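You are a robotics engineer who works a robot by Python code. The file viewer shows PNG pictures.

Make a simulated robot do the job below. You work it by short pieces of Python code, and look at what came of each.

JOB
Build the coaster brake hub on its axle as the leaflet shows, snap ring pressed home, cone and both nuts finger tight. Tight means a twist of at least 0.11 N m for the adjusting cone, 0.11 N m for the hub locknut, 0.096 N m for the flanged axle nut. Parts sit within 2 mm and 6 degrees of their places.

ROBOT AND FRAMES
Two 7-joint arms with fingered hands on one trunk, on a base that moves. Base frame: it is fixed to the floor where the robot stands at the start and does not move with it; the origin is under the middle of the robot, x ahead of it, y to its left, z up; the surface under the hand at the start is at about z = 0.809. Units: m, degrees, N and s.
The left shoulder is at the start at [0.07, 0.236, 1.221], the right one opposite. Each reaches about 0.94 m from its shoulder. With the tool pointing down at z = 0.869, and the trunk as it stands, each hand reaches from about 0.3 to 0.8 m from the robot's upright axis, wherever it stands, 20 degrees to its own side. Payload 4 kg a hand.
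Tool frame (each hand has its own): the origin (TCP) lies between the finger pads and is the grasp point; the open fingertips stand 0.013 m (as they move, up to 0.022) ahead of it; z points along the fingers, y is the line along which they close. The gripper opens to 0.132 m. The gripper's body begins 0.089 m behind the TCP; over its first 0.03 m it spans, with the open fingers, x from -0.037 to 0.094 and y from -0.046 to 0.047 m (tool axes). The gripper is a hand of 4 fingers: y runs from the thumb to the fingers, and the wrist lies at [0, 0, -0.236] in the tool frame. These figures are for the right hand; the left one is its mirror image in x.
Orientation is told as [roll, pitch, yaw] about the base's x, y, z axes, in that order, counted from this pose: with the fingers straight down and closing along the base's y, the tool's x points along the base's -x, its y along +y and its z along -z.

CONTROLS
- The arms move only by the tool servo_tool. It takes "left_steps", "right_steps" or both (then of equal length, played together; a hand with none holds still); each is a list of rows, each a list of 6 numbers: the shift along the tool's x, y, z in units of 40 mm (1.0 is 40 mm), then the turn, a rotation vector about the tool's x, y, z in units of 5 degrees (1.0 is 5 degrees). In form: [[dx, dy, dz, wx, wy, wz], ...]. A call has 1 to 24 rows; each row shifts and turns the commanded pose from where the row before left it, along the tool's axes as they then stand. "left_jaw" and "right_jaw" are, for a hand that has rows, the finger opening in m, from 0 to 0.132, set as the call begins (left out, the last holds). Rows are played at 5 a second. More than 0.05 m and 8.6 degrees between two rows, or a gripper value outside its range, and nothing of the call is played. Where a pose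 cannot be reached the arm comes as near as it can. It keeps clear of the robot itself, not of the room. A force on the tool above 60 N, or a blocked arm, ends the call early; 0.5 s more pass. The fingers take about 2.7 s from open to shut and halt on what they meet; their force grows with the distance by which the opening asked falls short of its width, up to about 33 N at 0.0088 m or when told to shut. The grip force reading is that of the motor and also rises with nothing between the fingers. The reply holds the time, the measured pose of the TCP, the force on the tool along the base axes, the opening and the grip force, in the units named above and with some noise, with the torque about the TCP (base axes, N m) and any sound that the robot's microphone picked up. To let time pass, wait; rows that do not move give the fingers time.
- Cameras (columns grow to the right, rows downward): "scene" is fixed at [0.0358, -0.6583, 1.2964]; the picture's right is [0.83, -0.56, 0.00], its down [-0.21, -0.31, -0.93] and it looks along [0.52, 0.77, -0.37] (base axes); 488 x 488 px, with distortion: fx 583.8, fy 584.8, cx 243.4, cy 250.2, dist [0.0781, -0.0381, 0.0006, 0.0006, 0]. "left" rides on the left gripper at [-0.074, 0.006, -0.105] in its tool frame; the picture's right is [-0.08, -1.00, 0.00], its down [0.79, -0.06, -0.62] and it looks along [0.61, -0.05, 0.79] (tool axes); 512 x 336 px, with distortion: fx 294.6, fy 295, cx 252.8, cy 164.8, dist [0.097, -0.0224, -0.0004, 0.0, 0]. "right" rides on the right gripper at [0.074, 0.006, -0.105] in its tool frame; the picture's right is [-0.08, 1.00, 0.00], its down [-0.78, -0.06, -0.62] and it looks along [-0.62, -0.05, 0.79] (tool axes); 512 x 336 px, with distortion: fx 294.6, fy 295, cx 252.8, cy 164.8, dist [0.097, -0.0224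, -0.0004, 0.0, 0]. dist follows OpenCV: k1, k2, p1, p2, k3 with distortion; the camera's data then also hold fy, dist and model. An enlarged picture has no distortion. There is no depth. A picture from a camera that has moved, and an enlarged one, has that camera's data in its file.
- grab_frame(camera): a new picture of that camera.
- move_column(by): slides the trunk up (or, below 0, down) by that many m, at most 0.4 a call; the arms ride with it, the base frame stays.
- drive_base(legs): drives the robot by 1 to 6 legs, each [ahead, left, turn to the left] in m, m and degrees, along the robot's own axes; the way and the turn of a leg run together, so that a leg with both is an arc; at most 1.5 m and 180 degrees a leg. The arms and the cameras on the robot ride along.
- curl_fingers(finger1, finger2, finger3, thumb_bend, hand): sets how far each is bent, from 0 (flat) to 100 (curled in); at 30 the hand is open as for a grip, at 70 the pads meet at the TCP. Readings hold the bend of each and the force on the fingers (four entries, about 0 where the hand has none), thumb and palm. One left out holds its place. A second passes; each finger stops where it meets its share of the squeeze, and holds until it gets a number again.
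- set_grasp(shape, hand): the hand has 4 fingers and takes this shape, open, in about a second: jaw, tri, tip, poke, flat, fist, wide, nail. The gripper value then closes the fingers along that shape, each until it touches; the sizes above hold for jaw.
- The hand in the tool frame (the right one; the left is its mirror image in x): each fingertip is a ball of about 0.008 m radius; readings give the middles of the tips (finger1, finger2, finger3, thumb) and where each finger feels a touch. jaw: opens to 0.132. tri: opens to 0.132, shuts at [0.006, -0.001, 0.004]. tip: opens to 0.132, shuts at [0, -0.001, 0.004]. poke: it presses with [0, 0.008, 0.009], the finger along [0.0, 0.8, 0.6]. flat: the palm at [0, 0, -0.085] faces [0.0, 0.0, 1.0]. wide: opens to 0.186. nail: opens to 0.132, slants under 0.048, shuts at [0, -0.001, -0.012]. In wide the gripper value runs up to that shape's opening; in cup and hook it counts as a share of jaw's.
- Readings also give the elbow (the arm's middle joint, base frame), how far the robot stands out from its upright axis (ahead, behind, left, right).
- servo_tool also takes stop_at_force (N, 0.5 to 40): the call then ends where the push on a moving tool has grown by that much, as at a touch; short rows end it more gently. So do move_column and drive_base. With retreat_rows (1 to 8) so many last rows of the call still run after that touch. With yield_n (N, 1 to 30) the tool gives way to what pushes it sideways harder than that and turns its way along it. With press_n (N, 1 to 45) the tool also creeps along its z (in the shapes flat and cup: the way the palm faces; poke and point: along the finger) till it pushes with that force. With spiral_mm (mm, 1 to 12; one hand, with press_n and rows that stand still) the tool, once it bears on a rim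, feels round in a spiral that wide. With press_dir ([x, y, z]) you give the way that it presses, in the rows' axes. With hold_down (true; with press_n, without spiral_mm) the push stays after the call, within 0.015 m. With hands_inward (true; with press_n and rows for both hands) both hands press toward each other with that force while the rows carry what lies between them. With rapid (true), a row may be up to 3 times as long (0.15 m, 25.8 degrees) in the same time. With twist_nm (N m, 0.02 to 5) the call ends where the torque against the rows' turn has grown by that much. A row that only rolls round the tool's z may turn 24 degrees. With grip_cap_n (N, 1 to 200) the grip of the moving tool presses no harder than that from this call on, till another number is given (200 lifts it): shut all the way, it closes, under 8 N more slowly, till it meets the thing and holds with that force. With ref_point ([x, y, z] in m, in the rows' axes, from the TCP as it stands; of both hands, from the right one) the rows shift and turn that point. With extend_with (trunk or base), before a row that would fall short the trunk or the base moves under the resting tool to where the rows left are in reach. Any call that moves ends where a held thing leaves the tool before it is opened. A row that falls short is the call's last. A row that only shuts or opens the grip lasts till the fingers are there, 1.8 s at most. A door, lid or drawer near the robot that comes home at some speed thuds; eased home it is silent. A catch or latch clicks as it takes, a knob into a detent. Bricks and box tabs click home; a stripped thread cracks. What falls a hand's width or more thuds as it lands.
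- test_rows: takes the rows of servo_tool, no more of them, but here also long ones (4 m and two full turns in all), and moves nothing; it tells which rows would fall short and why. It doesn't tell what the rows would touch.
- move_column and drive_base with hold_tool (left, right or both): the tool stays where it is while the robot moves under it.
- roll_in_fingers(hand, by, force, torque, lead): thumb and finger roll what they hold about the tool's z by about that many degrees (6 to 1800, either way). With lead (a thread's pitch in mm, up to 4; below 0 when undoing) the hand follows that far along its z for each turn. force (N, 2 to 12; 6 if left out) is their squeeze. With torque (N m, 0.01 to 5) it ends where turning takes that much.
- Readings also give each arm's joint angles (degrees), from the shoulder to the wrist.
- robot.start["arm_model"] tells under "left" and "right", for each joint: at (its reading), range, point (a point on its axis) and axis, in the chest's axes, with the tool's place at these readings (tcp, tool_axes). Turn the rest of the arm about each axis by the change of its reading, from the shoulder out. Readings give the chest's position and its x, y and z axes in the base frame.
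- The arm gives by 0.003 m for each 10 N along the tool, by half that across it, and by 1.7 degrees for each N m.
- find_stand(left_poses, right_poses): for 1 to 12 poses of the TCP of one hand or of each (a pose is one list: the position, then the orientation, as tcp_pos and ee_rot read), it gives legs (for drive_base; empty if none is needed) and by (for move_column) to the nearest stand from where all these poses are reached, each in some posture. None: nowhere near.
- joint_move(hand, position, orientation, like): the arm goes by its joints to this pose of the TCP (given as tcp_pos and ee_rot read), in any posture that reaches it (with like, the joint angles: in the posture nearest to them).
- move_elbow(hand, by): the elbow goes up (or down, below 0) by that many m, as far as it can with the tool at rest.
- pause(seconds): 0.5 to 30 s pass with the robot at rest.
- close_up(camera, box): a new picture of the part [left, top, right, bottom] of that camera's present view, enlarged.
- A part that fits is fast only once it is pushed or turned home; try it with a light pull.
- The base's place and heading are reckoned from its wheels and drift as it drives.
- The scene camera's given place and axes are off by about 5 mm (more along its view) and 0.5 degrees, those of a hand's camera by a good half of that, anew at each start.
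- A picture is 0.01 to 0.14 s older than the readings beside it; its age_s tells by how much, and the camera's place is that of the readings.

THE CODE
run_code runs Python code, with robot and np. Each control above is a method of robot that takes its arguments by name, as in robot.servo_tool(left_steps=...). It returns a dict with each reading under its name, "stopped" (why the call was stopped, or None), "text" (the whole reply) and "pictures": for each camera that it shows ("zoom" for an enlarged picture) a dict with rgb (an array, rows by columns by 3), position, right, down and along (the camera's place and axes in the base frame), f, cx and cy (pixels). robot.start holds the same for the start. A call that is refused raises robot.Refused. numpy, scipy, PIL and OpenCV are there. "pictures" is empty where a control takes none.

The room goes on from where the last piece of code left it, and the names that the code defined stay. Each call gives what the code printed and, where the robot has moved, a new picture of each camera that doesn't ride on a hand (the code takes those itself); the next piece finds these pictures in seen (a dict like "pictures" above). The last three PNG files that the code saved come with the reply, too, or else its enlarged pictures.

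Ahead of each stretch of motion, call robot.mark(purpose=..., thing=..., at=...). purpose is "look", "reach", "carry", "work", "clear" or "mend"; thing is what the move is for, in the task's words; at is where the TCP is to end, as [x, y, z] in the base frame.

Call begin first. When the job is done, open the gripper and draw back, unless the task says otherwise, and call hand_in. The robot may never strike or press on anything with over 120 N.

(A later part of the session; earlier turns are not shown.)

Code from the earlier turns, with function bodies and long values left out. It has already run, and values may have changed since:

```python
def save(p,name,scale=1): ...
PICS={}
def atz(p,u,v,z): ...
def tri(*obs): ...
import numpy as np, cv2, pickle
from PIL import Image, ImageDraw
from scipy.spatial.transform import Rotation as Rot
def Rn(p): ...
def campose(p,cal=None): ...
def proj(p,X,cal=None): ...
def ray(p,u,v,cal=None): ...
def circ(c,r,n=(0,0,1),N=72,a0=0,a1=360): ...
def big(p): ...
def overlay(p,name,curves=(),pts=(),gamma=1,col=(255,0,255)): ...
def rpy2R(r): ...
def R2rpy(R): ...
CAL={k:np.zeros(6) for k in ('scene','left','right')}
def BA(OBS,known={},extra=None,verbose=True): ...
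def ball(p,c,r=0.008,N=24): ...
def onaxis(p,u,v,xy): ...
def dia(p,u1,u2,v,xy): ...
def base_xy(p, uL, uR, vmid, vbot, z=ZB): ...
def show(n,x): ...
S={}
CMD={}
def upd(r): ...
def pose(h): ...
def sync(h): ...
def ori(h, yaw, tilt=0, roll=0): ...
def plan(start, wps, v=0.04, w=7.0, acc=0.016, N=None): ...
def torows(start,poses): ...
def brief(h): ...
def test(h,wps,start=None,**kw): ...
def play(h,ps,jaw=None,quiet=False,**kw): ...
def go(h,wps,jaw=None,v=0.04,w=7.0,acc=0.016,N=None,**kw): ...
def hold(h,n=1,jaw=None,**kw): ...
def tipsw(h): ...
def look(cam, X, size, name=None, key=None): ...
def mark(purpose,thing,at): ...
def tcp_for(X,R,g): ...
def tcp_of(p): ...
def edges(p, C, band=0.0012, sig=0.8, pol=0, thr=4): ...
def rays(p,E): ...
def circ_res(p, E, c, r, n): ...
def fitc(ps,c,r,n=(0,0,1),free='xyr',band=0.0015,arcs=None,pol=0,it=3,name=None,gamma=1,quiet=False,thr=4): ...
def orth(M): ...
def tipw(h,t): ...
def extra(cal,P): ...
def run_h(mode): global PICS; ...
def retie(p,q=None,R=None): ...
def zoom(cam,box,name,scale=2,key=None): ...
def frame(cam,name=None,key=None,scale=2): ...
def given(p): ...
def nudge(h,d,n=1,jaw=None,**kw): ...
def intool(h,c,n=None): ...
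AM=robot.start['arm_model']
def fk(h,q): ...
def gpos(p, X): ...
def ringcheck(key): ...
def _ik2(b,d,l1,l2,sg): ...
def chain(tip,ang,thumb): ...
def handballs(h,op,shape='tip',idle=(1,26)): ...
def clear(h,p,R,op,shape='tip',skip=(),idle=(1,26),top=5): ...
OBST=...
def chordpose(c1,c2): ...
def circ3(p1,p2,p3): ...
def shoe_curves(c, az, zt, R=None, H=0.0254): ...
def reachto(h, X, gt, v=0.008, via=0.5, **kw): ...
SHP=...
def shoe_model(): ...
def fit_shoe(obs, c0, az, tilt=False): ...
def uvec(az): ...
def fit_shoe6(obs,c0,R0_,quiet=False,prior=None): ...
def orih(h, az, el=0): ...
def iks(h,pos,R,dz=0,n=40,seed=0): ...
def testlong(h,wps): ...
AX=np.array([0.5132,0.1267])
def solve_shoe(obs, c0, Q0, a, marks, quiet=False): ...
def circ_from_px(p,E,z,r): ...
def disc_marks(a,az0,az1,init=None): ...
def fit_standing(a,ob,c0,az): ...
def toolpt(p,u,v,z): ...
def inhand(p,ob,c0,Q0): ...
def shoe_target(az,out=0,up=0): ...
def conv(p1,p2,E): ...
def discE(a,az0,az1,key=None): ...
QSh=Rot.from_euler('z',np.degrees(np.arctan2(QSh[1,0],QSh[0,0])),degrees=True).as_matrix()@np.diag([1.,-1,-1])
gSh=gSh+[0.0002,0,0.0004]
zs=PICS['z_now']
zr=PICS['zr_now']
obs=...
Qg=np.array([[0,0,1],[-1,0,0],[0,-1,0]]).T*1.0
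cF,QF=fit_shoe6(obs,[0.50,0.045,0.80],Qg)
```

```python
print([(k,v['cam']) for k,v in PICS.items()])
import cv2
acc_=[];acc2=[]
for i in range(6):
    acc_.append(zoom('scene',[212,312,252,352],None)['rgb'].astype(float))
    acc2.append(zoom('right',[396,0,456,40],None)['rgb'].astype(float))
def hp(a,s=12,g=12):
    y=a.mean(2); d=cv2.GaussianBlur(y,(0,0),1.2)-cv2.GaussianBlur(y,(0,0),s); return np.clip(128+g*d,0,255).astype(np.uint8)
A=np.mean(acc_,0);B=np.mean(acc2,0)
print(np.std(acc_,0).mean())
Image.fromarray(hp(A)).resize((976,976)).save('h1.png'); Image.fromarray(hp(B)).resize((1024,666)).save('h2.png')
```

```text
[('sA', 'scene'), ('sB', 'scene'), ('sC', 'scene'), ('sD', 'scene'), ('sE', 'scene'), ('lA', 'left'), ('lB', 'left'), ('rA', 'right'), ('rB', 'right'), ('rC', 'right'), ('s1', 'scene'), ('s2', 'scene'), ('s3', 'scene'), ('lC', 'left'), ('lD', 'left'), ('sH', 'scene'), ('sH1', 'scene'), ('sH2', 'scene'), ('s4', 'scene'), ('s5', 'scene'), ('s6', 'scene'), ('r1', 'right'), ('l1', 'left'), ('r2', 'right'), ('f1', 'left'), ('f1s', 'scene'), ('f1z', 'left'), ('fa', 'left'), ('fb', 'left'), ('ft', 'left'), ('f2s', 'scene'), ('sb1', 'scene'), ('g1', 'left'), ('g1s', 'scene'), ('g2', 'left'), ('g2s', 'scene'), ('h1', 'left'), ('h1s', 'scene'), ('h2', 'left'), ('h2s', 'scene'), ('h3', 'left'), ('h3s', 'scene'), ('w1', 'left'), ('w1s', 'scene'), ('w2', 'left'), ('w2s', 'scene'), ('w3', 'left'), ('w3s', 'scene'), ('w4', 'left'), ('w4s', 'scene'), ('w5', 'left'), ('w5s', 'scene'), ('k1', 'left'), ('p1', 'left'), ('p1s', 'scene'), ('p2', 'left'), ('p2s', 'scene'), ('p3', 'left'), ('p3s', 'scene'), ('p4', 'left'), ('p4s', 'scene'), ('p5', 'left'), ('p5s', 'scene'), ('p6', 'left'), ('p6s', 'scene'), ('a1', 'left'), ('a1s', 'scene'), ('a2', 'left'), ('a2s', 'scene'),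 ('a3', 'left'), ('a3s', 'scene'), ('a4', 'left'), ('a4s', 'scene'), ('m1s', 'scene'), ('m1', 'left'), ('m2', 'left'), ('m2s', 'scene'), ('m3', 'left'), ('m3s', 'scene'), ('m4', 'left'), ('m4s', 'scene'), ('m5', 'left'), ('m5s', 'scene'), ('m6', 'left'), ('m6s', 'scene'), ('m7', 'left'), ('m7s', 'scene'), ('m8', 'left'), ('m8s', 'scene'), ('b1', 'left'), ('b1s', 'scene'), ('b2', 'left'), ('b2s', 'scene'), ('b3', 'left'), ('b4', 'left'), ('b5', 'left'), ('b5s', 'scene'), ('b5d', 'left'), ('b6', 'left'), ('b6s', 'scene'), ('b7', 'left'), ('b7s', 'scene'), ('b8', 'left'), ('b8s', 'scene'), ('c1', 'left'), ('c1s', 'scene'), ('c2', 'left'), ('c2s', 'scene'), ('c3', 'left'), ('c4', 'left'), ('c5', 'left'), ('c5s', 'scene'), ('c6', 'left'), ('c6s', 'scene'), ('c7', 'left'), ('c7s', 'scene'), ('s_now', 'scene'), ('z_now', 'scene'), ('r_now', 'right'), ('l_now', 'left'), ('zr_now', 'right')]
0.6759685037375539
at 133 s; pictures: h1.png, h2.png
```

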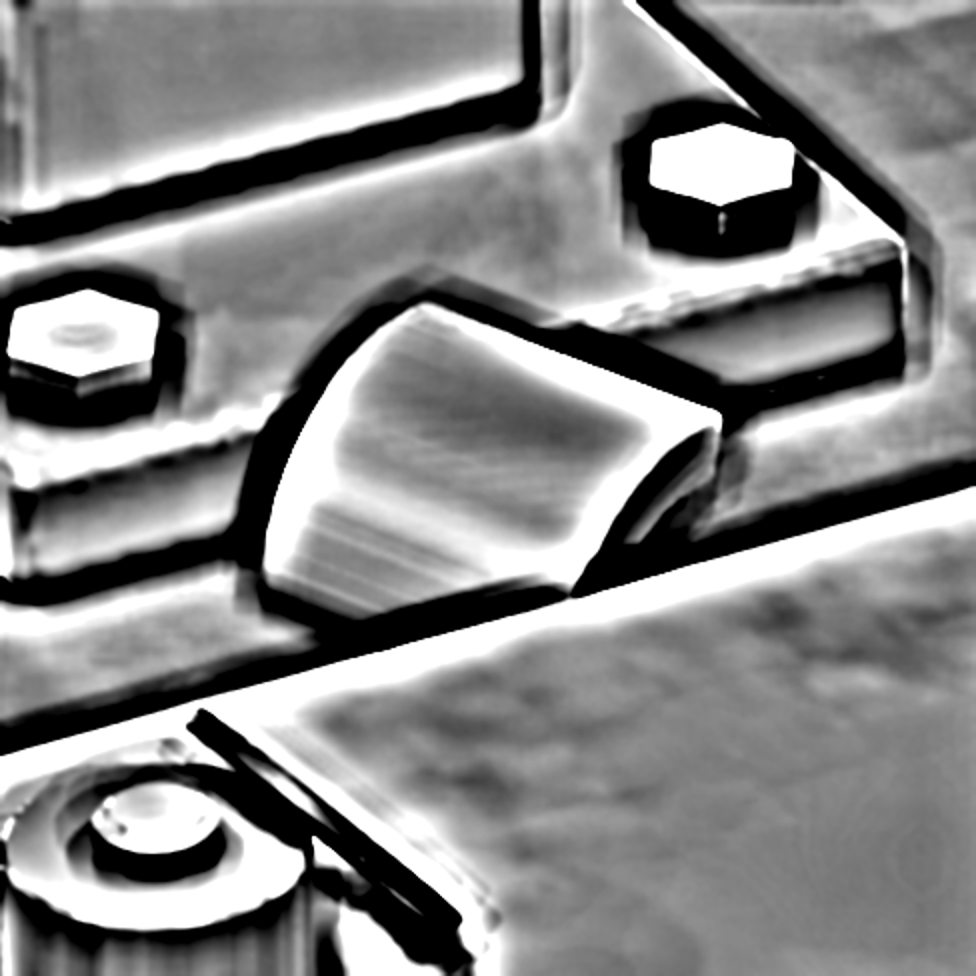

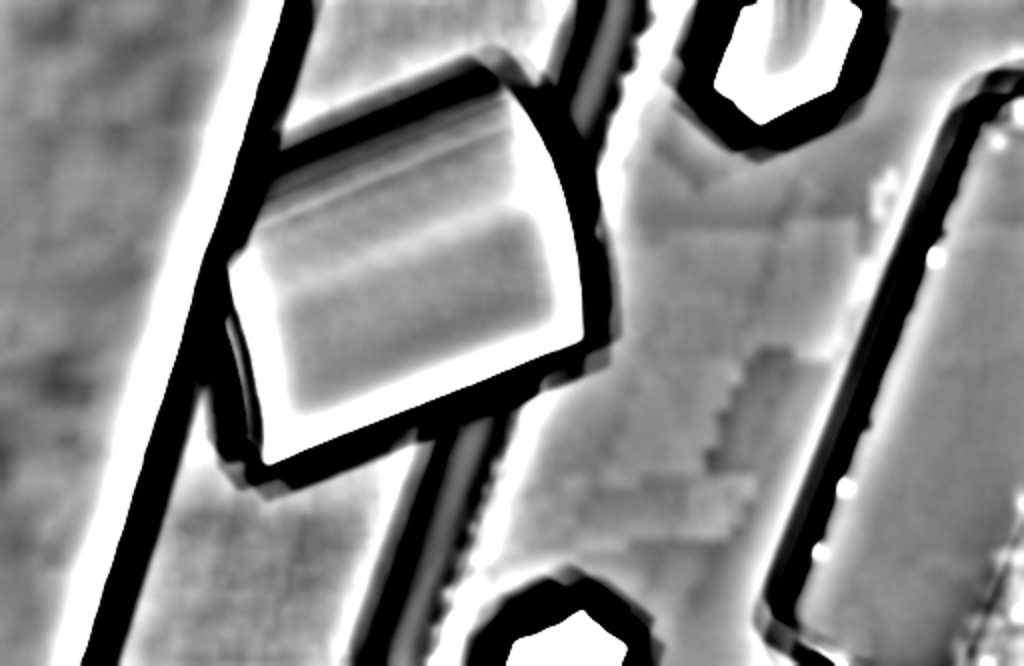

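```python
def sheet(keys,name,f=lambda a:a,w=488):
    ims=[cv2.resize(np.ascontiguousarray(f(PICS[k]['rgb'])),(w,int(w*PICS[k]['rgb'].shape[0]/PICS[k]['rgb'].shape[1]))) for k in keys]
    H=max(i.shape[0] for i in ims); n=3; rows=(len(ims)+n-1)//n
    out=np.zeros((H*rows,w*n)+ims[0].shape[2:],np.uint8)
    for i,im in enumerate(ims): out[(i//n)*H:(i//n)*H+im.shape[0],(i%n)*w:(i%n+1)*w]=im
    Image.fromarray(out).save(name)
ks=['c1','c1s','c2','c2s','c3','c4','c5s','c6s','c7s']
sheet(ks,'h1.png'); sheet(ks,'h2.png',lambda a:hp(a.astype(float),8,8))
```

```text
at 133 s; pictures: h1.png, h2.png
```

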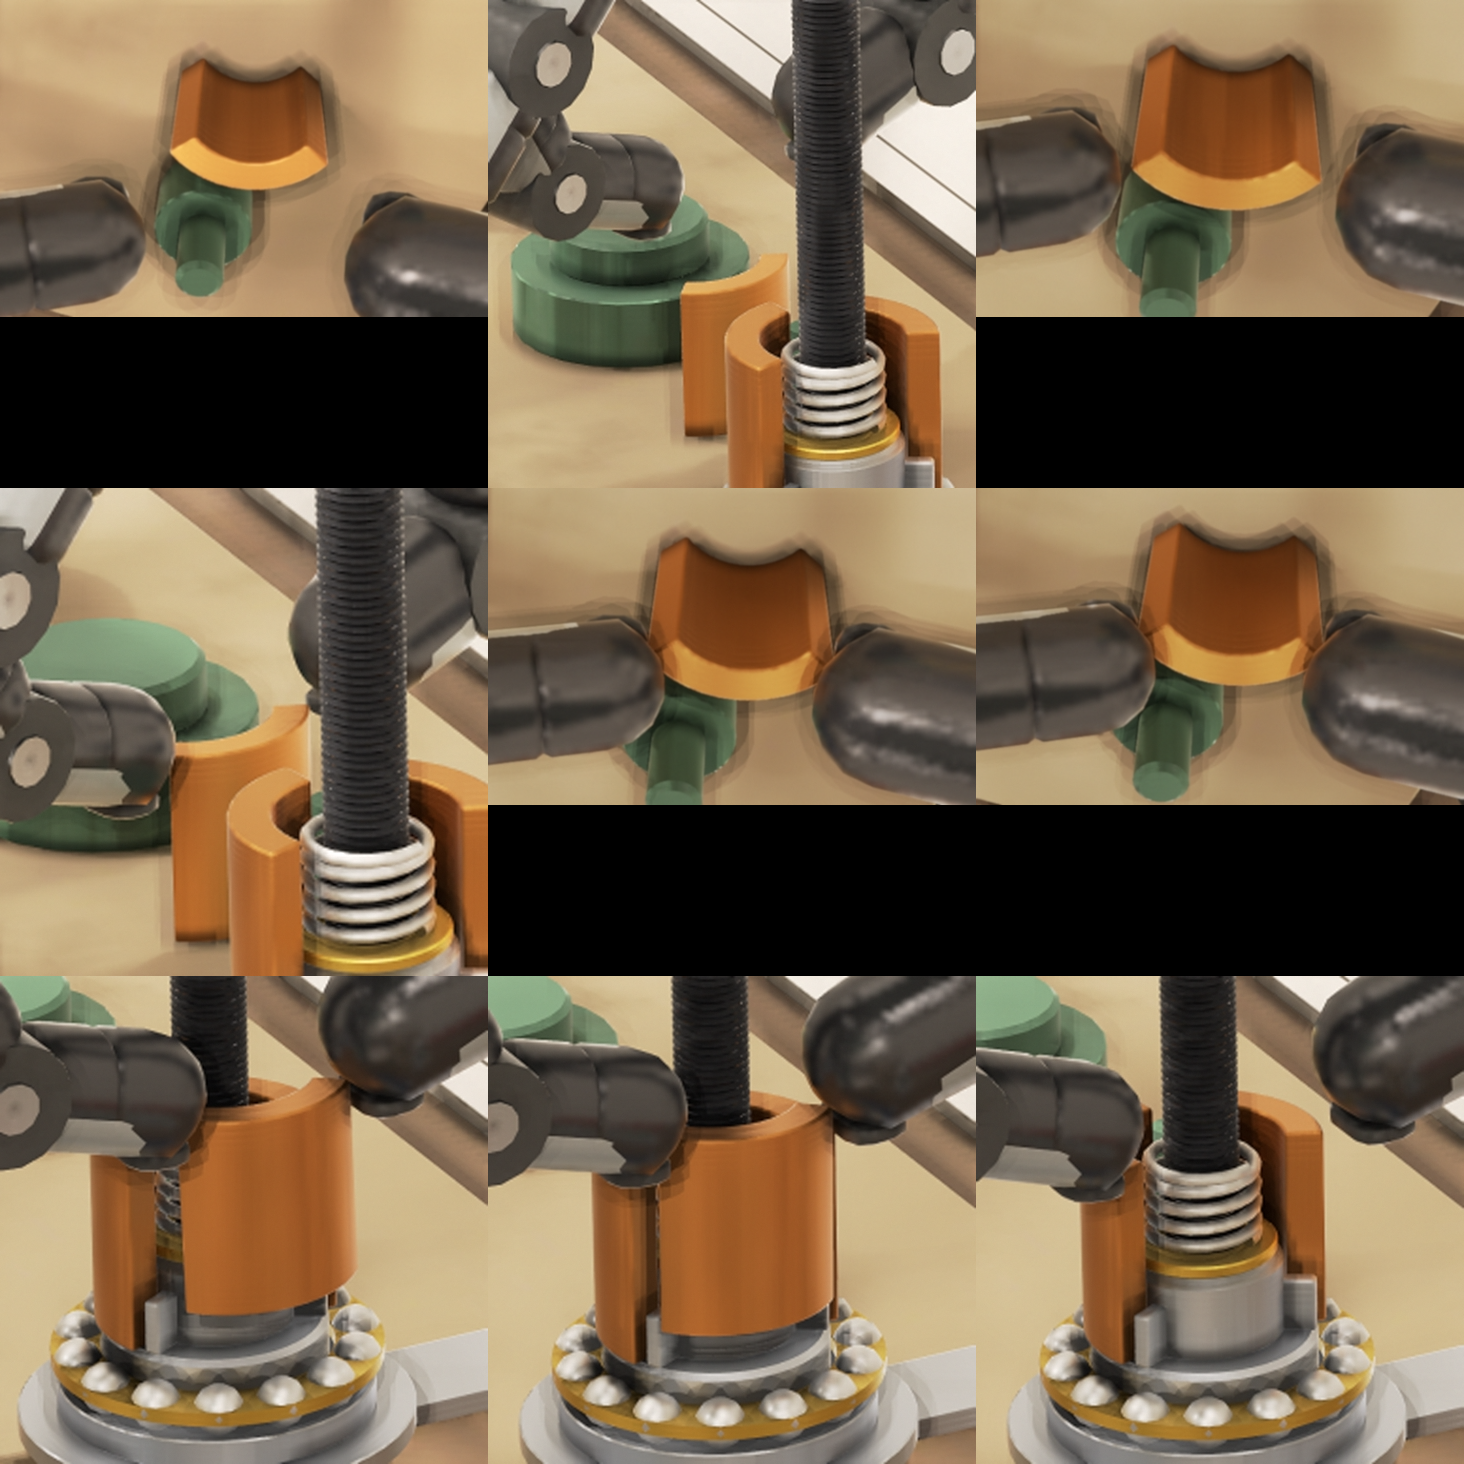

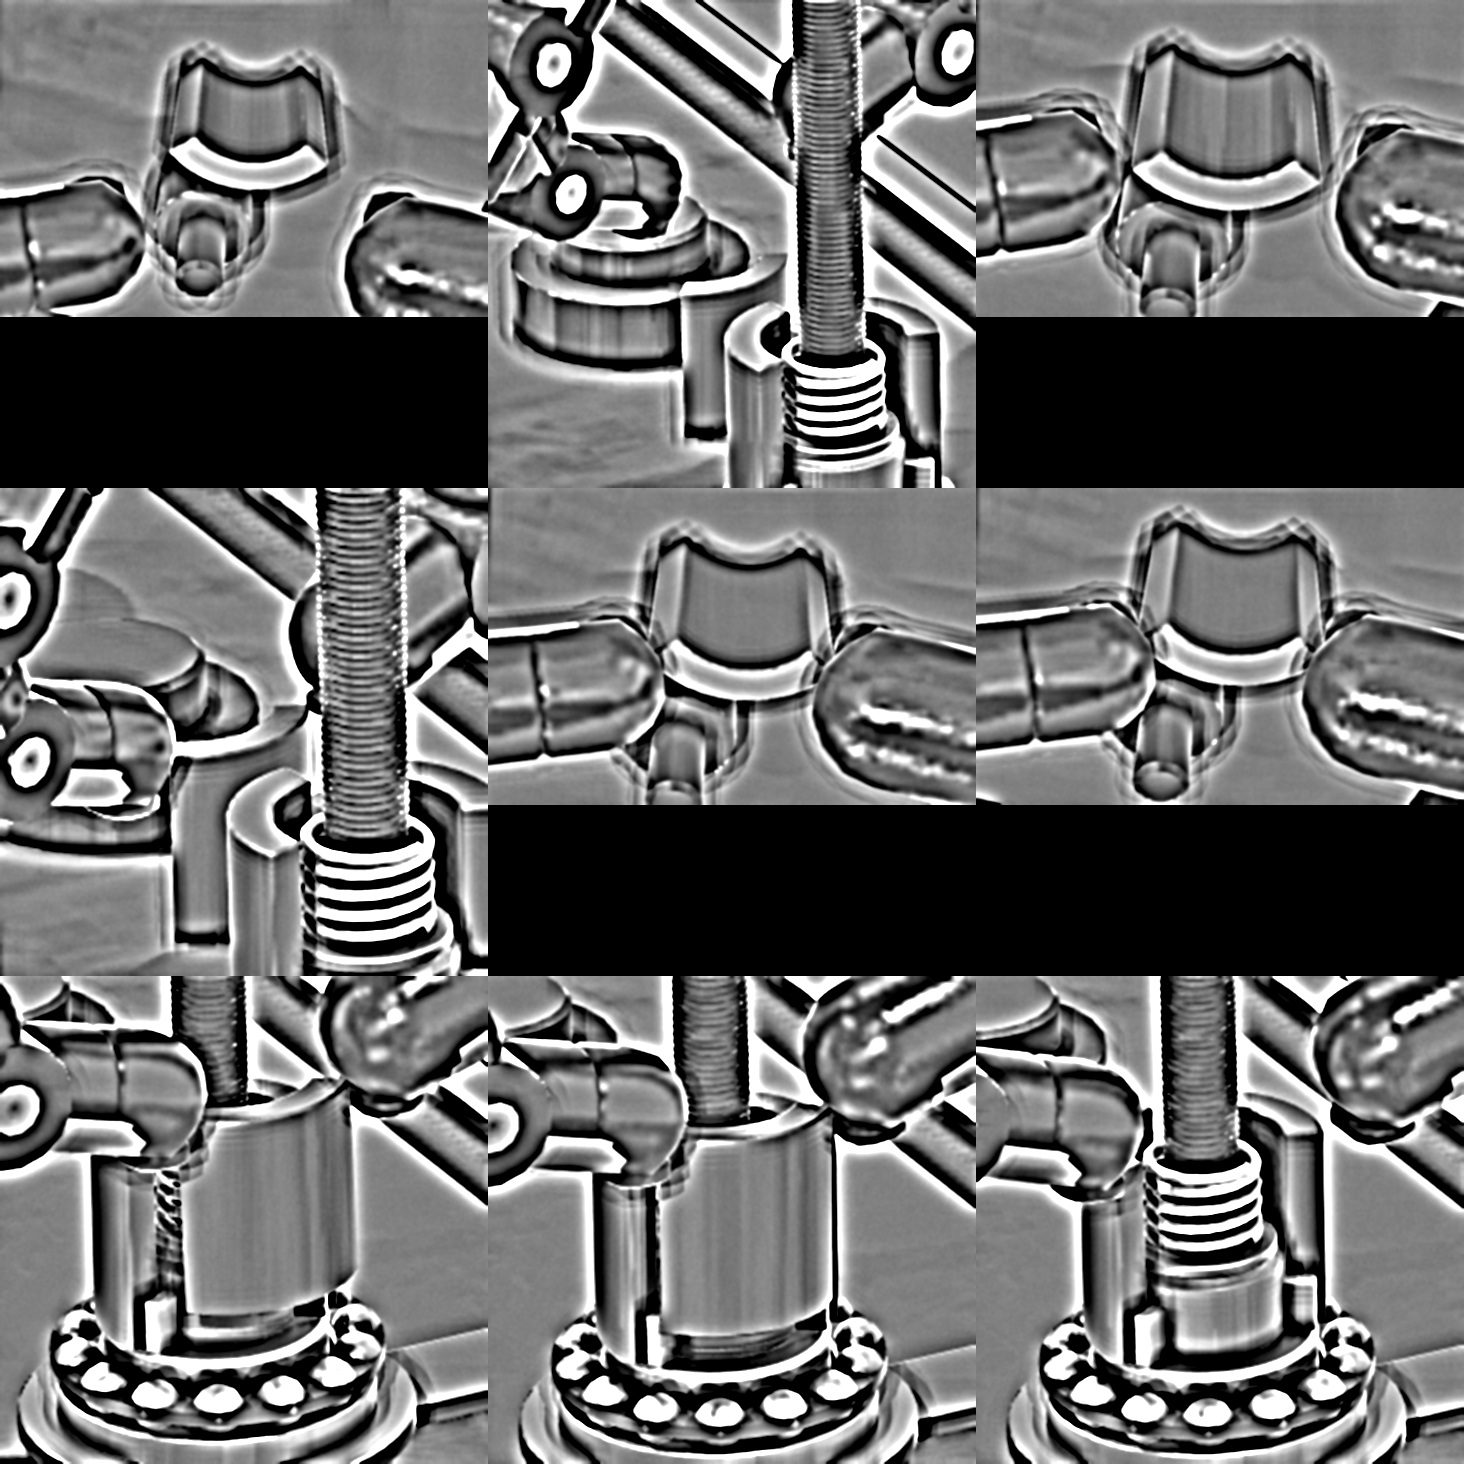

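```python
from scipy.ndimage import map_coordinates, gaussian_filter1d, gaussian_filter
def unwrap(p,rgb,c,Q,a0=-50,a1=50):
    A=np.radians(np.linspace(a0,a1,200)); Hh=np.linspace(0,-0.0254,254)
    X=np.array([[0.0145*np.cos(a),0.0145*np.sin(a),hh] for hh in Hh for a in A]); uv=proj(p,c+X@Q.T)/p['scale']
    return map_coordinates(rgb.astype(float).mean(2),[uv[:,1]-0.25,uv[:,0]-0.25],order=1).reshape(254,200)
s=976/488
Q264=Rot.from_euler('z',264.5,degrees=True).as_matrix()
c5,Q5=fit_shoe6([(PICS['c5s'],'oRb',186*s,(1310-976)*s),(PICS['c5s'],'oLb',356*s,(1268-976)*s),(PICS['c5s'],'oL',349*s,(1086-976)*s)],np.r_[AX,0.90],Q264,prior=np.array([.1,.1,.1,.1,.1,.1]))
c6,Q6=fit_shoe6([(PICS['c6s'],'oRb',(661-488)*s,(1333-976)*s),(PICS['c6s'],'oLb',(834-488)*s,(1292-976)*s),(PICS['c6s'],'oL',(831-488)*s,(1108-976)*s)],np.r_[AX,0.90],Q264,prior=np.array([.1,.1,.1,.1,.1,.1]))
U=[unwrap(PICS['c5s'],PICS['c5s']['rgb'],c5,Q5,-50,30),unwrap(PICS['c6s'],PICS['c6s']['rgb'],c6,Q6,-50,30),unwrap(zs,A,cF,QF,-50,50),unwrap(zr,B,cF,QF,-50,50)]
out=[]
for u in U:
    d=gaussian_filter1d(u,1,axis=0)-gaussian_filter1d(u,10,axis=0); d=gaussian_filter1d(d,3,axis=1); out.append(np.clip(128+60*d,0,255))
Image.fromarray(np.hstack(out).astype(np.uint8)).resize((1600,762)).save('h1.png')
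```

```text
centre [0.5158 0.1256 0.9005] u [-0.125 -0.992 -0.033] top [-0.036 -0.028  0.999] res 0.26
centre [0.513  0.1258 0.9   ] u [-0.129 -0.991 -0.032] top [-0.018 -0.029  0.999] res 0.3
at 133 s; pictures: h1.png
```

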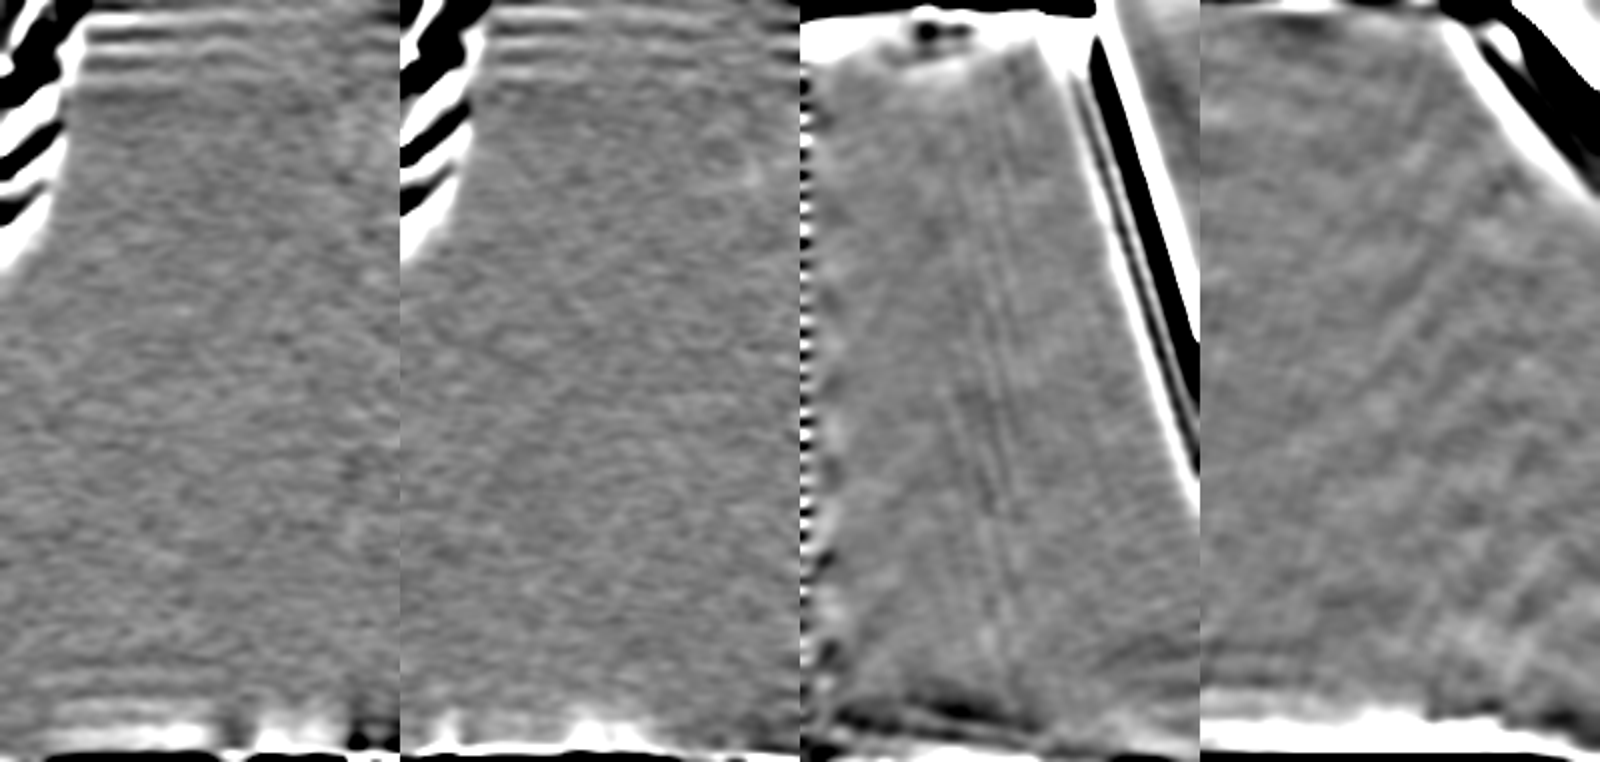

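```python
print(S['text'] if 'text' in S else S.keys())
for k,v in S.items():
    if k not in ('text','pictures'): print(k, v)
print(AM['right'])
```

```text
t: 133.4
left_tcp_pos: [0.5111, 0.1158, 0.8933]
left_ee_rot: [0.7, -0.6, 85.5]
left_force: [0.7, 0.1, -0.3]
left_mean force: [0.1, 0.01, 0.07]
left_moment: [0.01, -0.01, 0.0]
left_opening: 0.0247
left_grasp_force: 0.0
left_shape: nail
left_bend: [1.0, 68.0, 4.0, 51.0]
left_finger forces: [0.0, 0.0, 0.0, 0.1, 0.1, 0.0]
left_fingertips: [[-0.023, 0.1021, -0.0116], [-0.0006, 0.0207, -0.0108], [0.0229, 0.0998, -0.0079], [0.0003, -0.0231, -0.0129]]
left_joint angles: [109.2, 23.1, -119.6, 103.1, -65.8, 12.7, -16.5]
left_elbow: [0.3865, 0.3477, 1.3158]
right_tcp_pos: [0.4549, -0.17, 1.1688]
right_ee_rot: [0.0, 0.2, 0.0]
right_force: [0.1, -0.5, 0.0]
right_mean force: [0.02, 0.05, -0.04]
right_moment: [-0.02, 0.03, 0.01]
right_opening: 0.1318
right_grasp_force: 0.1
right_shape: jaw
right_bend: [30.0, 30.0, 30.0, 30.0]
right_finger forces: [0.1, 0.0, 0.0, 0.0, 0.1, 0.0]
right_fingertips: [[0.0227, 0.0736, 0.0047], [0.0006, 0.0741, 0.0045], [-0.0234, 0.073, 0.0046], [0.0002, -0.0753, 0.0042]]
right_joint angles: [143.9, 32.5, -113.7, 109.7, -83.7, 44.0, 70.0]
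right_elbow: [0.2638, -0.3981, 1.4644]
left joints allow a turn about the tool's z of: [160.0, -190.0]
trunk travel left (down, up): [-0.702, 0.238]
robot x, y, heading: [-0.0017, 0.0027, -0.1]
stands out: [0.587, 0.288, 0.421, 0.474]
chest position: [0.0046, -0.0001, 1.2211]
chest axes: [[1.0, 0.0, -0.0036], [0.0, 1.0, 0.0002], [0.0036, -0.0002, 1.0]]
heard: thud
stopped None
t 133.4
left_tcp_pos [0.5111, 0.1158, 0.8933]
left_ee_rot [0.7, -0.6, 85.5]
left_force [0.7, 0.1, -0.3]
left_moment [0.01, -0.01, 0.0]
left_opening 0.0247
left_grasp_force 0.0
left_shape nail
left_bend [1.0, 68.0, 4.0, 51.0]
left_finger forces [0.0, 0.0, 0.0, 0.1, 0.1, 0.0]
left_fingertips [[-0.023, 0.1021, -0.0116], [-0.0006, 0.0207, -0.0108], [0.0229, 0.0998, -0.0079], [0.0003, -0.0231, -0.0129]]
left_joint angles [109.2, 23.1, -119.6, 103.1, -65.8, 12.7, -16.5]
left_elbow [0.3865, 0.3477, 1.3158]
right_tcp_pos [0.4549, -0.17, 1.1688]
right_ee_rot [0.0, 0.2, 0.0]
right_force [0.1, -0.5, 0.0]
right_moment [-0.02, 0.03, 0.01]
right_opening 0.1318
right_grasp_force 0.1
right_shape jaw
right_bend [30.0, 30.0, 30.0, 30.0]
right_finger forces [0.1, 0.0, 0.0, 0.0, 0.1, 0.0]
right_fingertips [[0.0227, 0.0736, 0.0047], [0.0006, 0.0741, 0.0045], [-0.0234, 0.073, 0.0046], [0.0002, -0.0753, 0.0042]]
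right_joint angles [143.9, 32.5, -113.7, 109.7, -83.7, 44.0, 70.0]
right_elbow [0.2638, -0.3981, 1.4644]
trunk travel left (down, up) [-0.702, 0.238]
robot x, y, heading [-0.0017, 0.0027, -0.1]
stands out [0.587, 0.288, 0.421, 0.474]
chest position [0.0046, -0.0001, 1.2211]
chest axes [[1.0, 0.0, -0.0036], [0.0, 1.0, 0.0002], [0.0036, -0.0002, 1.0]]
arm_model {'left': {'at': [140.06, 30.25, -121.29, 96.78, -83.72, 40.99, -123.17], 'range': [[-66.0, 170.0], [-23.0, 147.0], [-147.0, 147.0], [2.0, 144.0], [-84.0, 84.0], [-115.0, 115.0], [-172.0, 172.0]], 'point': [[0.066, 0.1622, 0.0005], [0.066, 0.2354, 0.0005], [0.1235, 0.2879, 0.0697], [0.279, 0.3872, 0.2312], [0.4681, 0.1782, 0.2296], [0.5115, 0.2064, 0.1706], [0.5118, 0.2064, 0.1156]], 'axis': [[0.0, -1.0, -0.0001], [-0.7688, 0.0, 0.6394], [-0.5524, -0.5037, -0.6642], [0.4897, 0.4487, -0.7476], [-0.6281, -0.4131, -0.6594], [-0.5475, 0.8368, -0.0027], [-0.0054, -0.0003, 1.0]], 'slides': [False, False, False, False, False, False, False], 'tcp': [0.5128, 0.2064, -0.0657], 'tool_axes': [[-1.0, -0.0004, -0.0054], [-0.0004, 1.0, 0.0003], [0.0054, 0.0003, -1.0]]}, 'right': {'at': [144.09, 32.4, -113.86, 109.51, -83.7, 44.13, 69.86], 'range': [[-66.0, 170.0], [-23.0, 147.0], [-147.0, 147.0], [2.0, 144.0], [-84.0, 84.0], [-115.0, 115.0], [-172.0, 172.0]], 'point': [[0.066, -0.1624, 0.0005], [0.066, -0.2356, 0.0005], [0.1173, -0.2914, 0.0719], [0.2565, -0.3975, 0.2436], [0.3937, -0.1512, 0.2442], [0.4453, -0.17, 0.1882], [0.4456, -0.17, 0.1332]], 'axis': [[0.0, -1.0, -0.0001], [0.8118, 0.0, -0.5839], [0.493, -0.5359, 0.6854], [-0.6159, 0.3415, 0.71], [0.6699, -0.2473, 0.7001], [0.3445, 0.9388, 0.0019], [0.0057, 0.0, -1.0]], 'slides': [False, False, False, False, False, False, False], 'tcp': [0.4466, -0.17, -0.0482], 'tool_axes':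 [[-1.0, 0.0001, -0.0057], [0.0001, 1.0, 0.0], [0.0057, 0.0, -1.0]]}}
left joints allow a turn about the tool's z of [160.0, -190.0]
left_mean force [0.1, 0.01, 0.07]
right_mean force [0.02, 0.05, -0.04]
left_touch [None, [-0.0012, 0.01, -0.0044], None, [0.0003, -0.0142, -0.0041]]
stopped in row 6 (left hand) the force on the tool changed by as much as was asked; the commanded pose now lies on the row's line, as far along as the tool got
stopped in row 5 (left hand) the held thing left the tool; the commanded pose is now the measured one
stopped in row 4 (left hand) the force on the tool changed by as much as was asked; the commanded pose now lies on the row's line, as far along as the tool got
heard thud
{'at': [144.09, 32.4, -113.86, 109.51, -83.7, 44.13, 69.86], 'range': [[-66.0, 170.0], [-23.0, 147.0], [-147.0, 147.0], [2.0, 144.0], [-84.0, 84.0], [-115.0, 115.0], [-172.0, 172.0]], 'point': [[0.066, -0.1624, 0.0005], [0.066, -0.2356, 0.0005], [0.1173, -0.2914, 0.0719], [0.2565, -0.3975, 0.2436], [0.3937, -0.1512, 0.2442], [0.4453, -0.17, 0.1882], [0.4456, -0.17, 0.1332]], 'axis': [[0.0, -1.0, -0.0001], [0.8118, 0.0, -0.5839], [0.493, -0.5359, 0.6854], [-0.6159, 0.3415, 0.71], [0.6699, -0.2473, 0.7001], [0.3445, 0.9388, 0.0019], [0.0057, 0.0, -1.0]], 'slides': [False, False, False, False, False, False, False], 'tcp': [0.4466, -0.17, -0.0482], 'tool_axes': [[-1.0, 0.0001, -0.0057], [0.0001, 1.0, 0.0], [0.0057, 0.0, -1.0]]}
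at 133 s; pictures: none, as the robot has not moved
```

```python
pl=PICS['l_now']; pr=PICS['r_now']; ps=PICS['s_now']
print('table edge L',[atz(pl,u,v,0.80).round(4) for u,v in [(140,0),(205,235),(262,440)]])
print('table edge S',[atz(ps,u,v,0.80).round(4) for u,v in [(250,592),(400,780),(560,975)]])
print('board corner',atz(ps,376,703,0.8103))
a=look('left',[0.64,0.03,0.803],0.09,'o1.png',key='rr_l'); b=look('scene',[0.64,0.04,0.803],0.09,'o2.png',key='rr_s')
print('rusty',tri((pl,880,268),(ps,596,616),(pr,796,222)))
print('arm',tri((pl,866,187),(ps,512,557)), atz(pl,840,243,0.855),atz(pl,866,187,0.855),atz(pl,610,167,0.855),atz(pl,600,225,0.855))
print('leaflet foot',atz(ps,548,596,0.80),atz(pl,910,110,0.80))
for yaw in (-80,-86,-92,-96):
    print(yaw,iks('left',np.array([0.501,0.060,0.797]),ori('left',yaw),n=12))
```

```text
table edge L [array([0.4067, 0.1555, 0.8   ]), array([0.4003, 0.0802, 0.8   ]), array([ 0.3933, -0.0317,  0.8   ])]
table edge S [array([0.4143, 0.303 , 0.8   ]), array([ 0.3816, -0.0389,  0.8   ]), array([ 0.3646, -0.2494,  0.8   ])]
board corner [0.4095 0.0461 0.8103]
rusty (array([0.6501, 0.07  , 0.8047]), [0.6, 0.4, 0.9])
arm (array([0.5987, 0.1266, 0.8575]), [2.4, 2.4]) [0.6023 0.1086 0.855 ] [0.6031 0.1243 0.855 ] [0.539  0.1303 0.855 ] [0.5382 0.1143 0.855 ]
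leaflet foot [0.6445 0.1348 0.8   ] [0.6405 0.1252 0.8   ]
-80 [([106.0, 7.0, -135.0, 97.0, -45.0, 11.0, -172.0], 0.0), ([81.0, 19.0, -98.0, 91.0, -80.0, -8.0, 172.0], 0.0)]
-86 [([112.0, 1.0, -145.0, 98.0, -34.0, 15.0, -172.0], 0.0), ([89.0, 17.0, -110.0, 93.0, -70.0, -2.0, 170.0], 2.0)]
-92 [([90.0, 17.0, -111.0, 93.0, -69.0, -1.0, 164.0], 8.0)]
-96 [([86.0, 18.0, -105.0, 92.0, -74.0, -4.0, 158.0], 10.0)]
at 133 s; pictures: o1.png, o2.png
```

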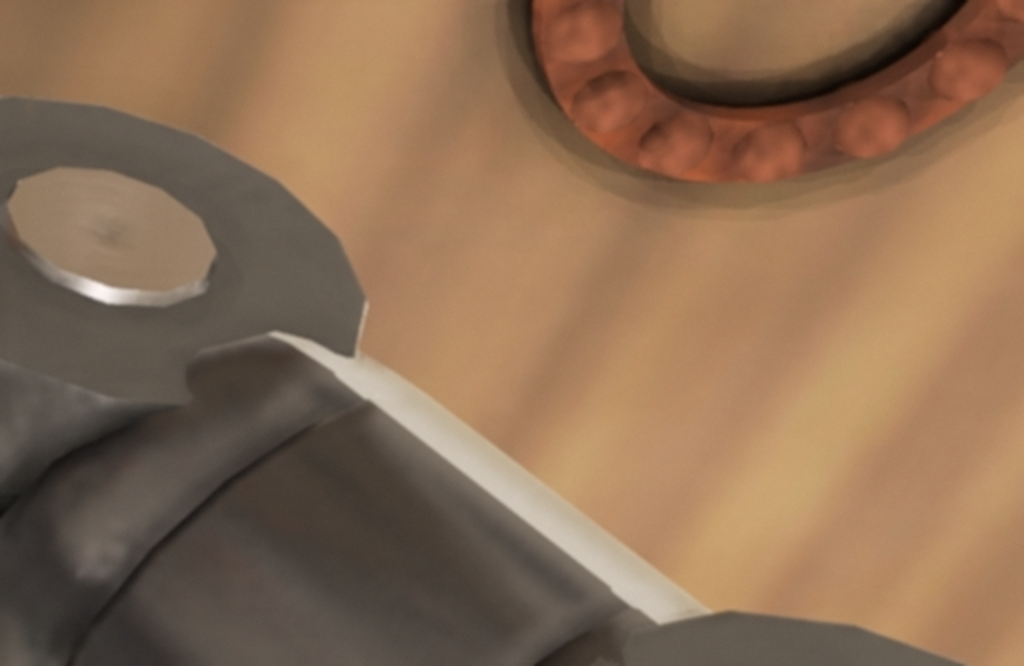

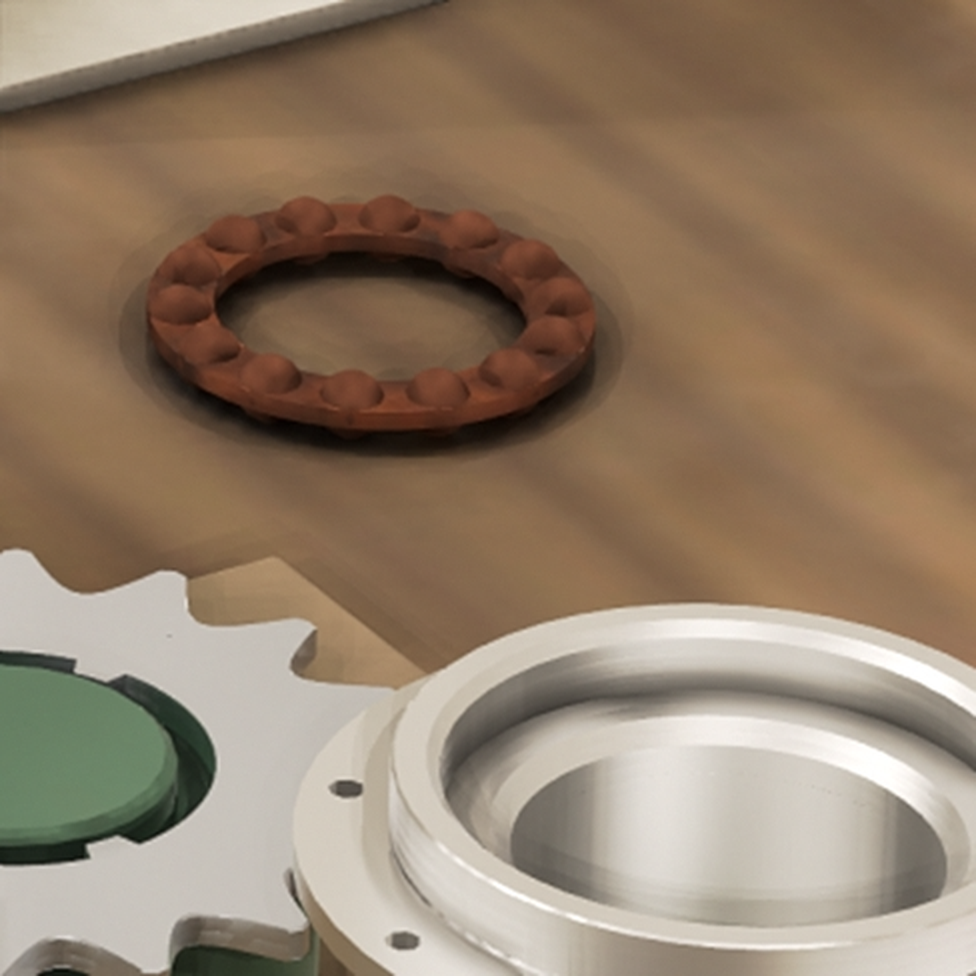

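```python
def rolled(R,a):
    f=R[:,1].copy(); f[2]=0; f/=np.linalg.norm(f)
    return Rot.from_rotvec(np.cross(f,[0,0,1])*np.radians(a)).as_matrix()@R
print({k:np.round(v,4).tolist() if not isinstance(v,(tuple,list)) else v for k,v in OBST.items()})
h='left'
Rp=rolled(ori(h,264.5),8)
hov=tcp_for([0.479,0.0625,0.845],Rp,[0,-0.0268,-0.013]); print(hov)
W=[(np.array([0.510,0.108,0.925]),ori(h,85.5),0.02),(np.array([0.505,0.035,0.965]),ori(h,125),0.03),(np.array([0.505,0.025,0.945]),ori(h,200),0.03),(np.array([0.506,0.045,0.885]),rolled(ori(h,260),6),0.03),(hov,Rp)]
ps=plan(CMD[h],W,v=0.04,w=8.0); print(len(ps))
for p,R in ps[::2]+[ps[-1]]:
    print(p.round(3),round(np.degrees(np.arctan2(R[1,1],R[0,1]))-90)%360,end=' '); print(clear(h,p,R,0.032,'nail',top=2))
testlong(h,[(w[0],w[1]) for w in W])
```

```text
{'shC1': (0.572, 0.27, 0.003, 0.836), 'shC2': (0.5825, 0.267, 0.003, 0.836), 'shC3': (0.5915, 0.274, 0.003, 0.836), 'springpeg': (0.5798, 0.2448, 0.008, 0.823), 'springpin': (0.5798, 0.2448, 0.004, 0.835), 'wpeg': (0.4827, 0.3251, 0.009, 0.824), 'b1peg': (0.587, 0.3147, 0.0203, 0.8223), 'b1pin': (0.587, 0.3147, 0.0137, 0.8295), 'driver': (0.594, 0.385, 0.0212, 0.847), 'drivertop': (0.594, 0.385, 0.0172, 0.858), 'spacer': (0.6, 0.455, 0.02, 0.825), 'b2': (0.608, 0.525, 0.021, 0.8295), 'clutch': (0.512, 0.501, 0.015, 0.828), 'clpeg': (0.4967, 0.464, 0.008, 0.823), 'clpin': (0.4967, 0.464, 0.0045, 0.834), 'axle': (np.float64(0.5130222411503279), np.float64(0.1268864514997706), 0.0047, 0.9702), 'disc': (np.float64(0.5130222411503279), np.float64(0.1268864514997706), 0.025, 0.857), 'b1': (np.float64(0.5130222411503279), np.float64(0.1268864514997706), 0.021, 0.867), 'block0': (np.float64(0.49418359072768137), np.float64(0.10860790532527083), 0.008, 0.8445), 'plate0': (np.float64(0.4838242773277383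), np.float64(0.08448976638625316), 0.011, 0.815), 'block1': (np.float64(0.4951420482528836), np.float64(0.11856186730894261), 0.008, 0.8445), 'plate1': (np.float64(0.4859808067594434), np.float64(0.10688618084951468), 0.011, 0.8115), 'block2': (np.float64(0.49610050577808584), np.float64(0.1285158292926144), 0.008, 0.8445), 'plate2': (np.float64(0.4881373361911484), np.float64(0.1292825953127762), 0.011, 0.8115), 'block3': (np.float64(0.4970589633032881), np.float64(0.1384697912762862), 0.008, 0.8445), 'plate3': (np.float64(0.49029386562285343), np.float64(0.1516790097760377), 0.011, 0.8115), 'block4': (np.float64(0.4980174208284903), np.float64(0.148423753259958), 0.008, 0.8445), 'plate4': (np.float64(0.4924503950545585), np.float64(0.17407542423929923), 0.011, 0.815), 'block5': (np.float64(0.5111053260999234), np.float64(0.10697852753242702), 0.008, 0.8445), 'plate5': (np.float64(0.5087091822869179), np.float64(0.08209362257324757), 0.011, 0.8115), 'block6': (np.float64(0.5120637836251256), np.float64(0.1169324895160988), 0.008, 0.8445), 'plate6': (np.float64(0.5108657117186228), np.float64(0.10449003703650908), 0.011, 0.8115), 'block7': (np.float64(0.5130222411503279), np.float64(0.1268864514997706), 0.008, 0.8445), 'plate7': (np.float64(0.5130222411503279), np.float64(0.1268864514997706), 0.011, 0.8115), 'block8': (np.float64(0.5139806986755302), np.float64(0.1368404134834424), 0.008, 0.8445), 'plate8': (np.float64(0.515178770582033), np.float64(0.1492828659630321), 0.011, 0.8115), 'block9': (np.float64(0.5149391562007324), np.float64(0.14679437546711416), 0.008, 0.8445), 'plate9': (np.float64(0.517335300013738), np.float64(0.17167928042629363), 0.011, 0.8115), 'block10': (np.float64(0.5280270614721655), np.float64(0.10534914973958322), 0.008, 0.8445), 'plate10': (np.float64(0.5335940872460974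), np.float64(0.07969747876024197), 0.011, 0.815), 'block11': (np.float64(0.5289855189973677), np.float64(0.115303111723255), 0.008, 0.8445), 'plate11': (np.float64(0.5357506166778023), np.float64(0.10209389322350348), 0.011, 0.8115), 'block12': (np.float64(0.52994397652257), np.float64(0.1252570737069268), 0.008, 0.8445), 'plate12': (np.float64(0.5379071461095074), np.float64(0.124490307686765), 0.011, 0.8115), 'block13': (np.float64(0.5309024340477723), np.float64(0.13521103569059859), 0.008, 0.8445), 'plate13': (np.float64(0.5400636755412125), np.float64(0.14688672215002652), 0.011, 0.8115), 'block14': (np.float64(0.5318608915729744), np.float64(0.14516499767427038), 0.008, 0.8445), 'plate14': (np.float64(0.5422202049729175), np.float64(0.16928313661328803), 0.011, 0.815), 'stack': (np.float64(0.5132), np.float64(0.1267), 0.0148, 0.8942)}
[0.5072 0.0598 0.8359]
28
[0.511 0.114 0.904] 85 [('axle', np.float64(13.0), 'th'), ('stack', np.float64(15.0), 'th')]
[0.509 0.096 0.931] 92 [('axle', np.float64(22.3), 'th'), ('stack', np.float64(44.0), 'th')]
[0.507 0.068 0.947] 107 [('axle', np.float64(40.1), 'th'), ('stack', np.float64(66.1), 'th')]
[0.505 0.042 0.961] 122 [('axle', np.float64(51.7), 'th'), ('stack', np.float64(87.3), 'th')]
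[0.505 0.034 0.963] 134 [('axle', np.float64(48.9), 'th'), ('stack', np.float64(86.8), 'th')]
[0.505 0.032 0.958] 150 [('axle', np.float64(39.8), 'th'), ('stack', np.float64(78.9), 'th')]
[0.505 0.03  0.954] 166 [('axle', np.float64(34.4), 'th'), ('stack', np.float64(73.1), 'th')]
[0.505 0.027 0.95 ] 182 [('axle', np.float64(32.5), 'th'), ('stack', np.float64(70.0), 'th')]
[0.505 0.026 0.946] 197 [('axle', np.float64(38.5), 'th'), ('stack', np.float64(69.9), 'th')]
[0.505 0.028 0.936] 209 [('axle', np.float64(43.1), 'th'), ('stack', np.float64(64.7), 'th')]
[0.505 0.033 0.92 ] 225 [('axle', np.float64(54.3), 'th'), ('stack', np.float64(58.4), 'th')]
[0.506 0.039 0.904] 241 [('axle', np.float64(47.4), 'palm'), ('stack', np.float64(57.9), 'th')]
[0.506 0.044 0.889] 256 [('axle', np.float64(34.8), 'box'), ('stack', np.float64(58.8), 'th')]
[0.507 0.057 0.845] 264 [('axle', np.float64(12.4), 'box'), ('plate0', np.float64(31.4), 'th')]
[0.507 0.06  0.836] 264 [('axle', np.float64(10.7), 'box'), ('plate0', np.float64(21.5), 'th')]
every row is in reach
left fingertips at the last pose, as now bent (base frame): [[0.605, 0.027, 0.861], [0.526, 0.058, 0.849], [0.606, 0.073, 0.858], [0.483, 0.062, 0.845]]
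at 133 s; pictures: scene
```

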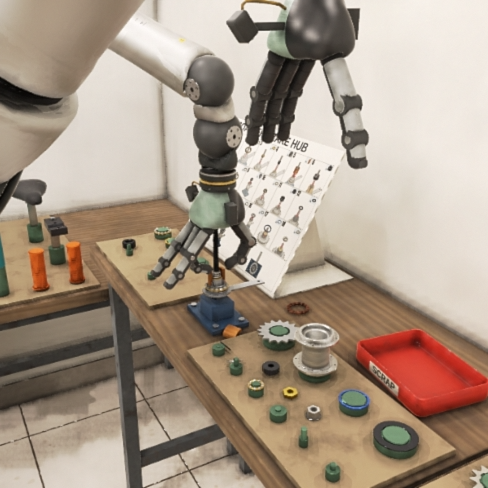

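```python
for k in ('shC1','shC2','shC3'): OBST.pop(k,None)
Rp=rolled(ori(h,264.5,-2),8)
hov=tcp_for([0.479,0.0622,0.830],Rp,[0,-0.0268,-0.013])
W=[(np.array([0.510,0.108,0.925]),ori(h,85.5),0.02),(np.array([0.505,0.035,0.965]),ori(h,125),0.03),(np.array([0.505,0.025,0.945]),ori(h,200),0.03),(np.array([0.506,0.045,0.885]),rolled(ori(h,260,-2),6),0.03),(hov,Rp)]
mark('mend','fallen brake shoe',hov)
r=go(h,W,jaw=0.032,w=8.0)
print(S['left_fingertips'],S['left_joint angles'])
a=look('left',[0.50,0.06,0.81],0.085,'o1.png',key='d1'); b=look('scene',[0.50,0.06,0.815],0.085,'o2.png',key='d1s')
```

```text
t=140.1 left pos [0.507, 0.0607, 0.8197] rot [8.1, 2.1, -94.9] F [-0.8, 0.1, -0.2] M [0.0, -0.02, 0.01] open 0.0322 grip 0.1 ff [0.0, 0.0, 0.1, 0.0, 0.0, 0.0] stopped None
   tips [[-0.023, 0.1021, -0.0116], [-0.0004, 0.0242, -0.0116], [0.0231, 0.0987, -0.0076], [0.0004, -0.0257, -0.0137]] bend [1.0, 65.0, 5.0, 50.0] q [94.8, 16.9, -113.1, 101.7, -68.4, -8.3, 168.9]
   meas-cmd mm [-0.3  0.8 -1.2] deg [ 0.11 -0.11  0.32]
    ["left joints allow a turn about the tool's z of: [350.0, -10.0]"]
[[-0.023, 0.1021, -0.0116], [-0.0004, 0.0242, -0.0116], [0.0231, 0.0987, -0.0076], [0.0004, -0.0257, -0.0137]] [94.8, 16.9, -113.1, 101.7, -68.4, -8.3, 168.9]
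at 140 s; pictures: scene, o1.png, o2.png
```

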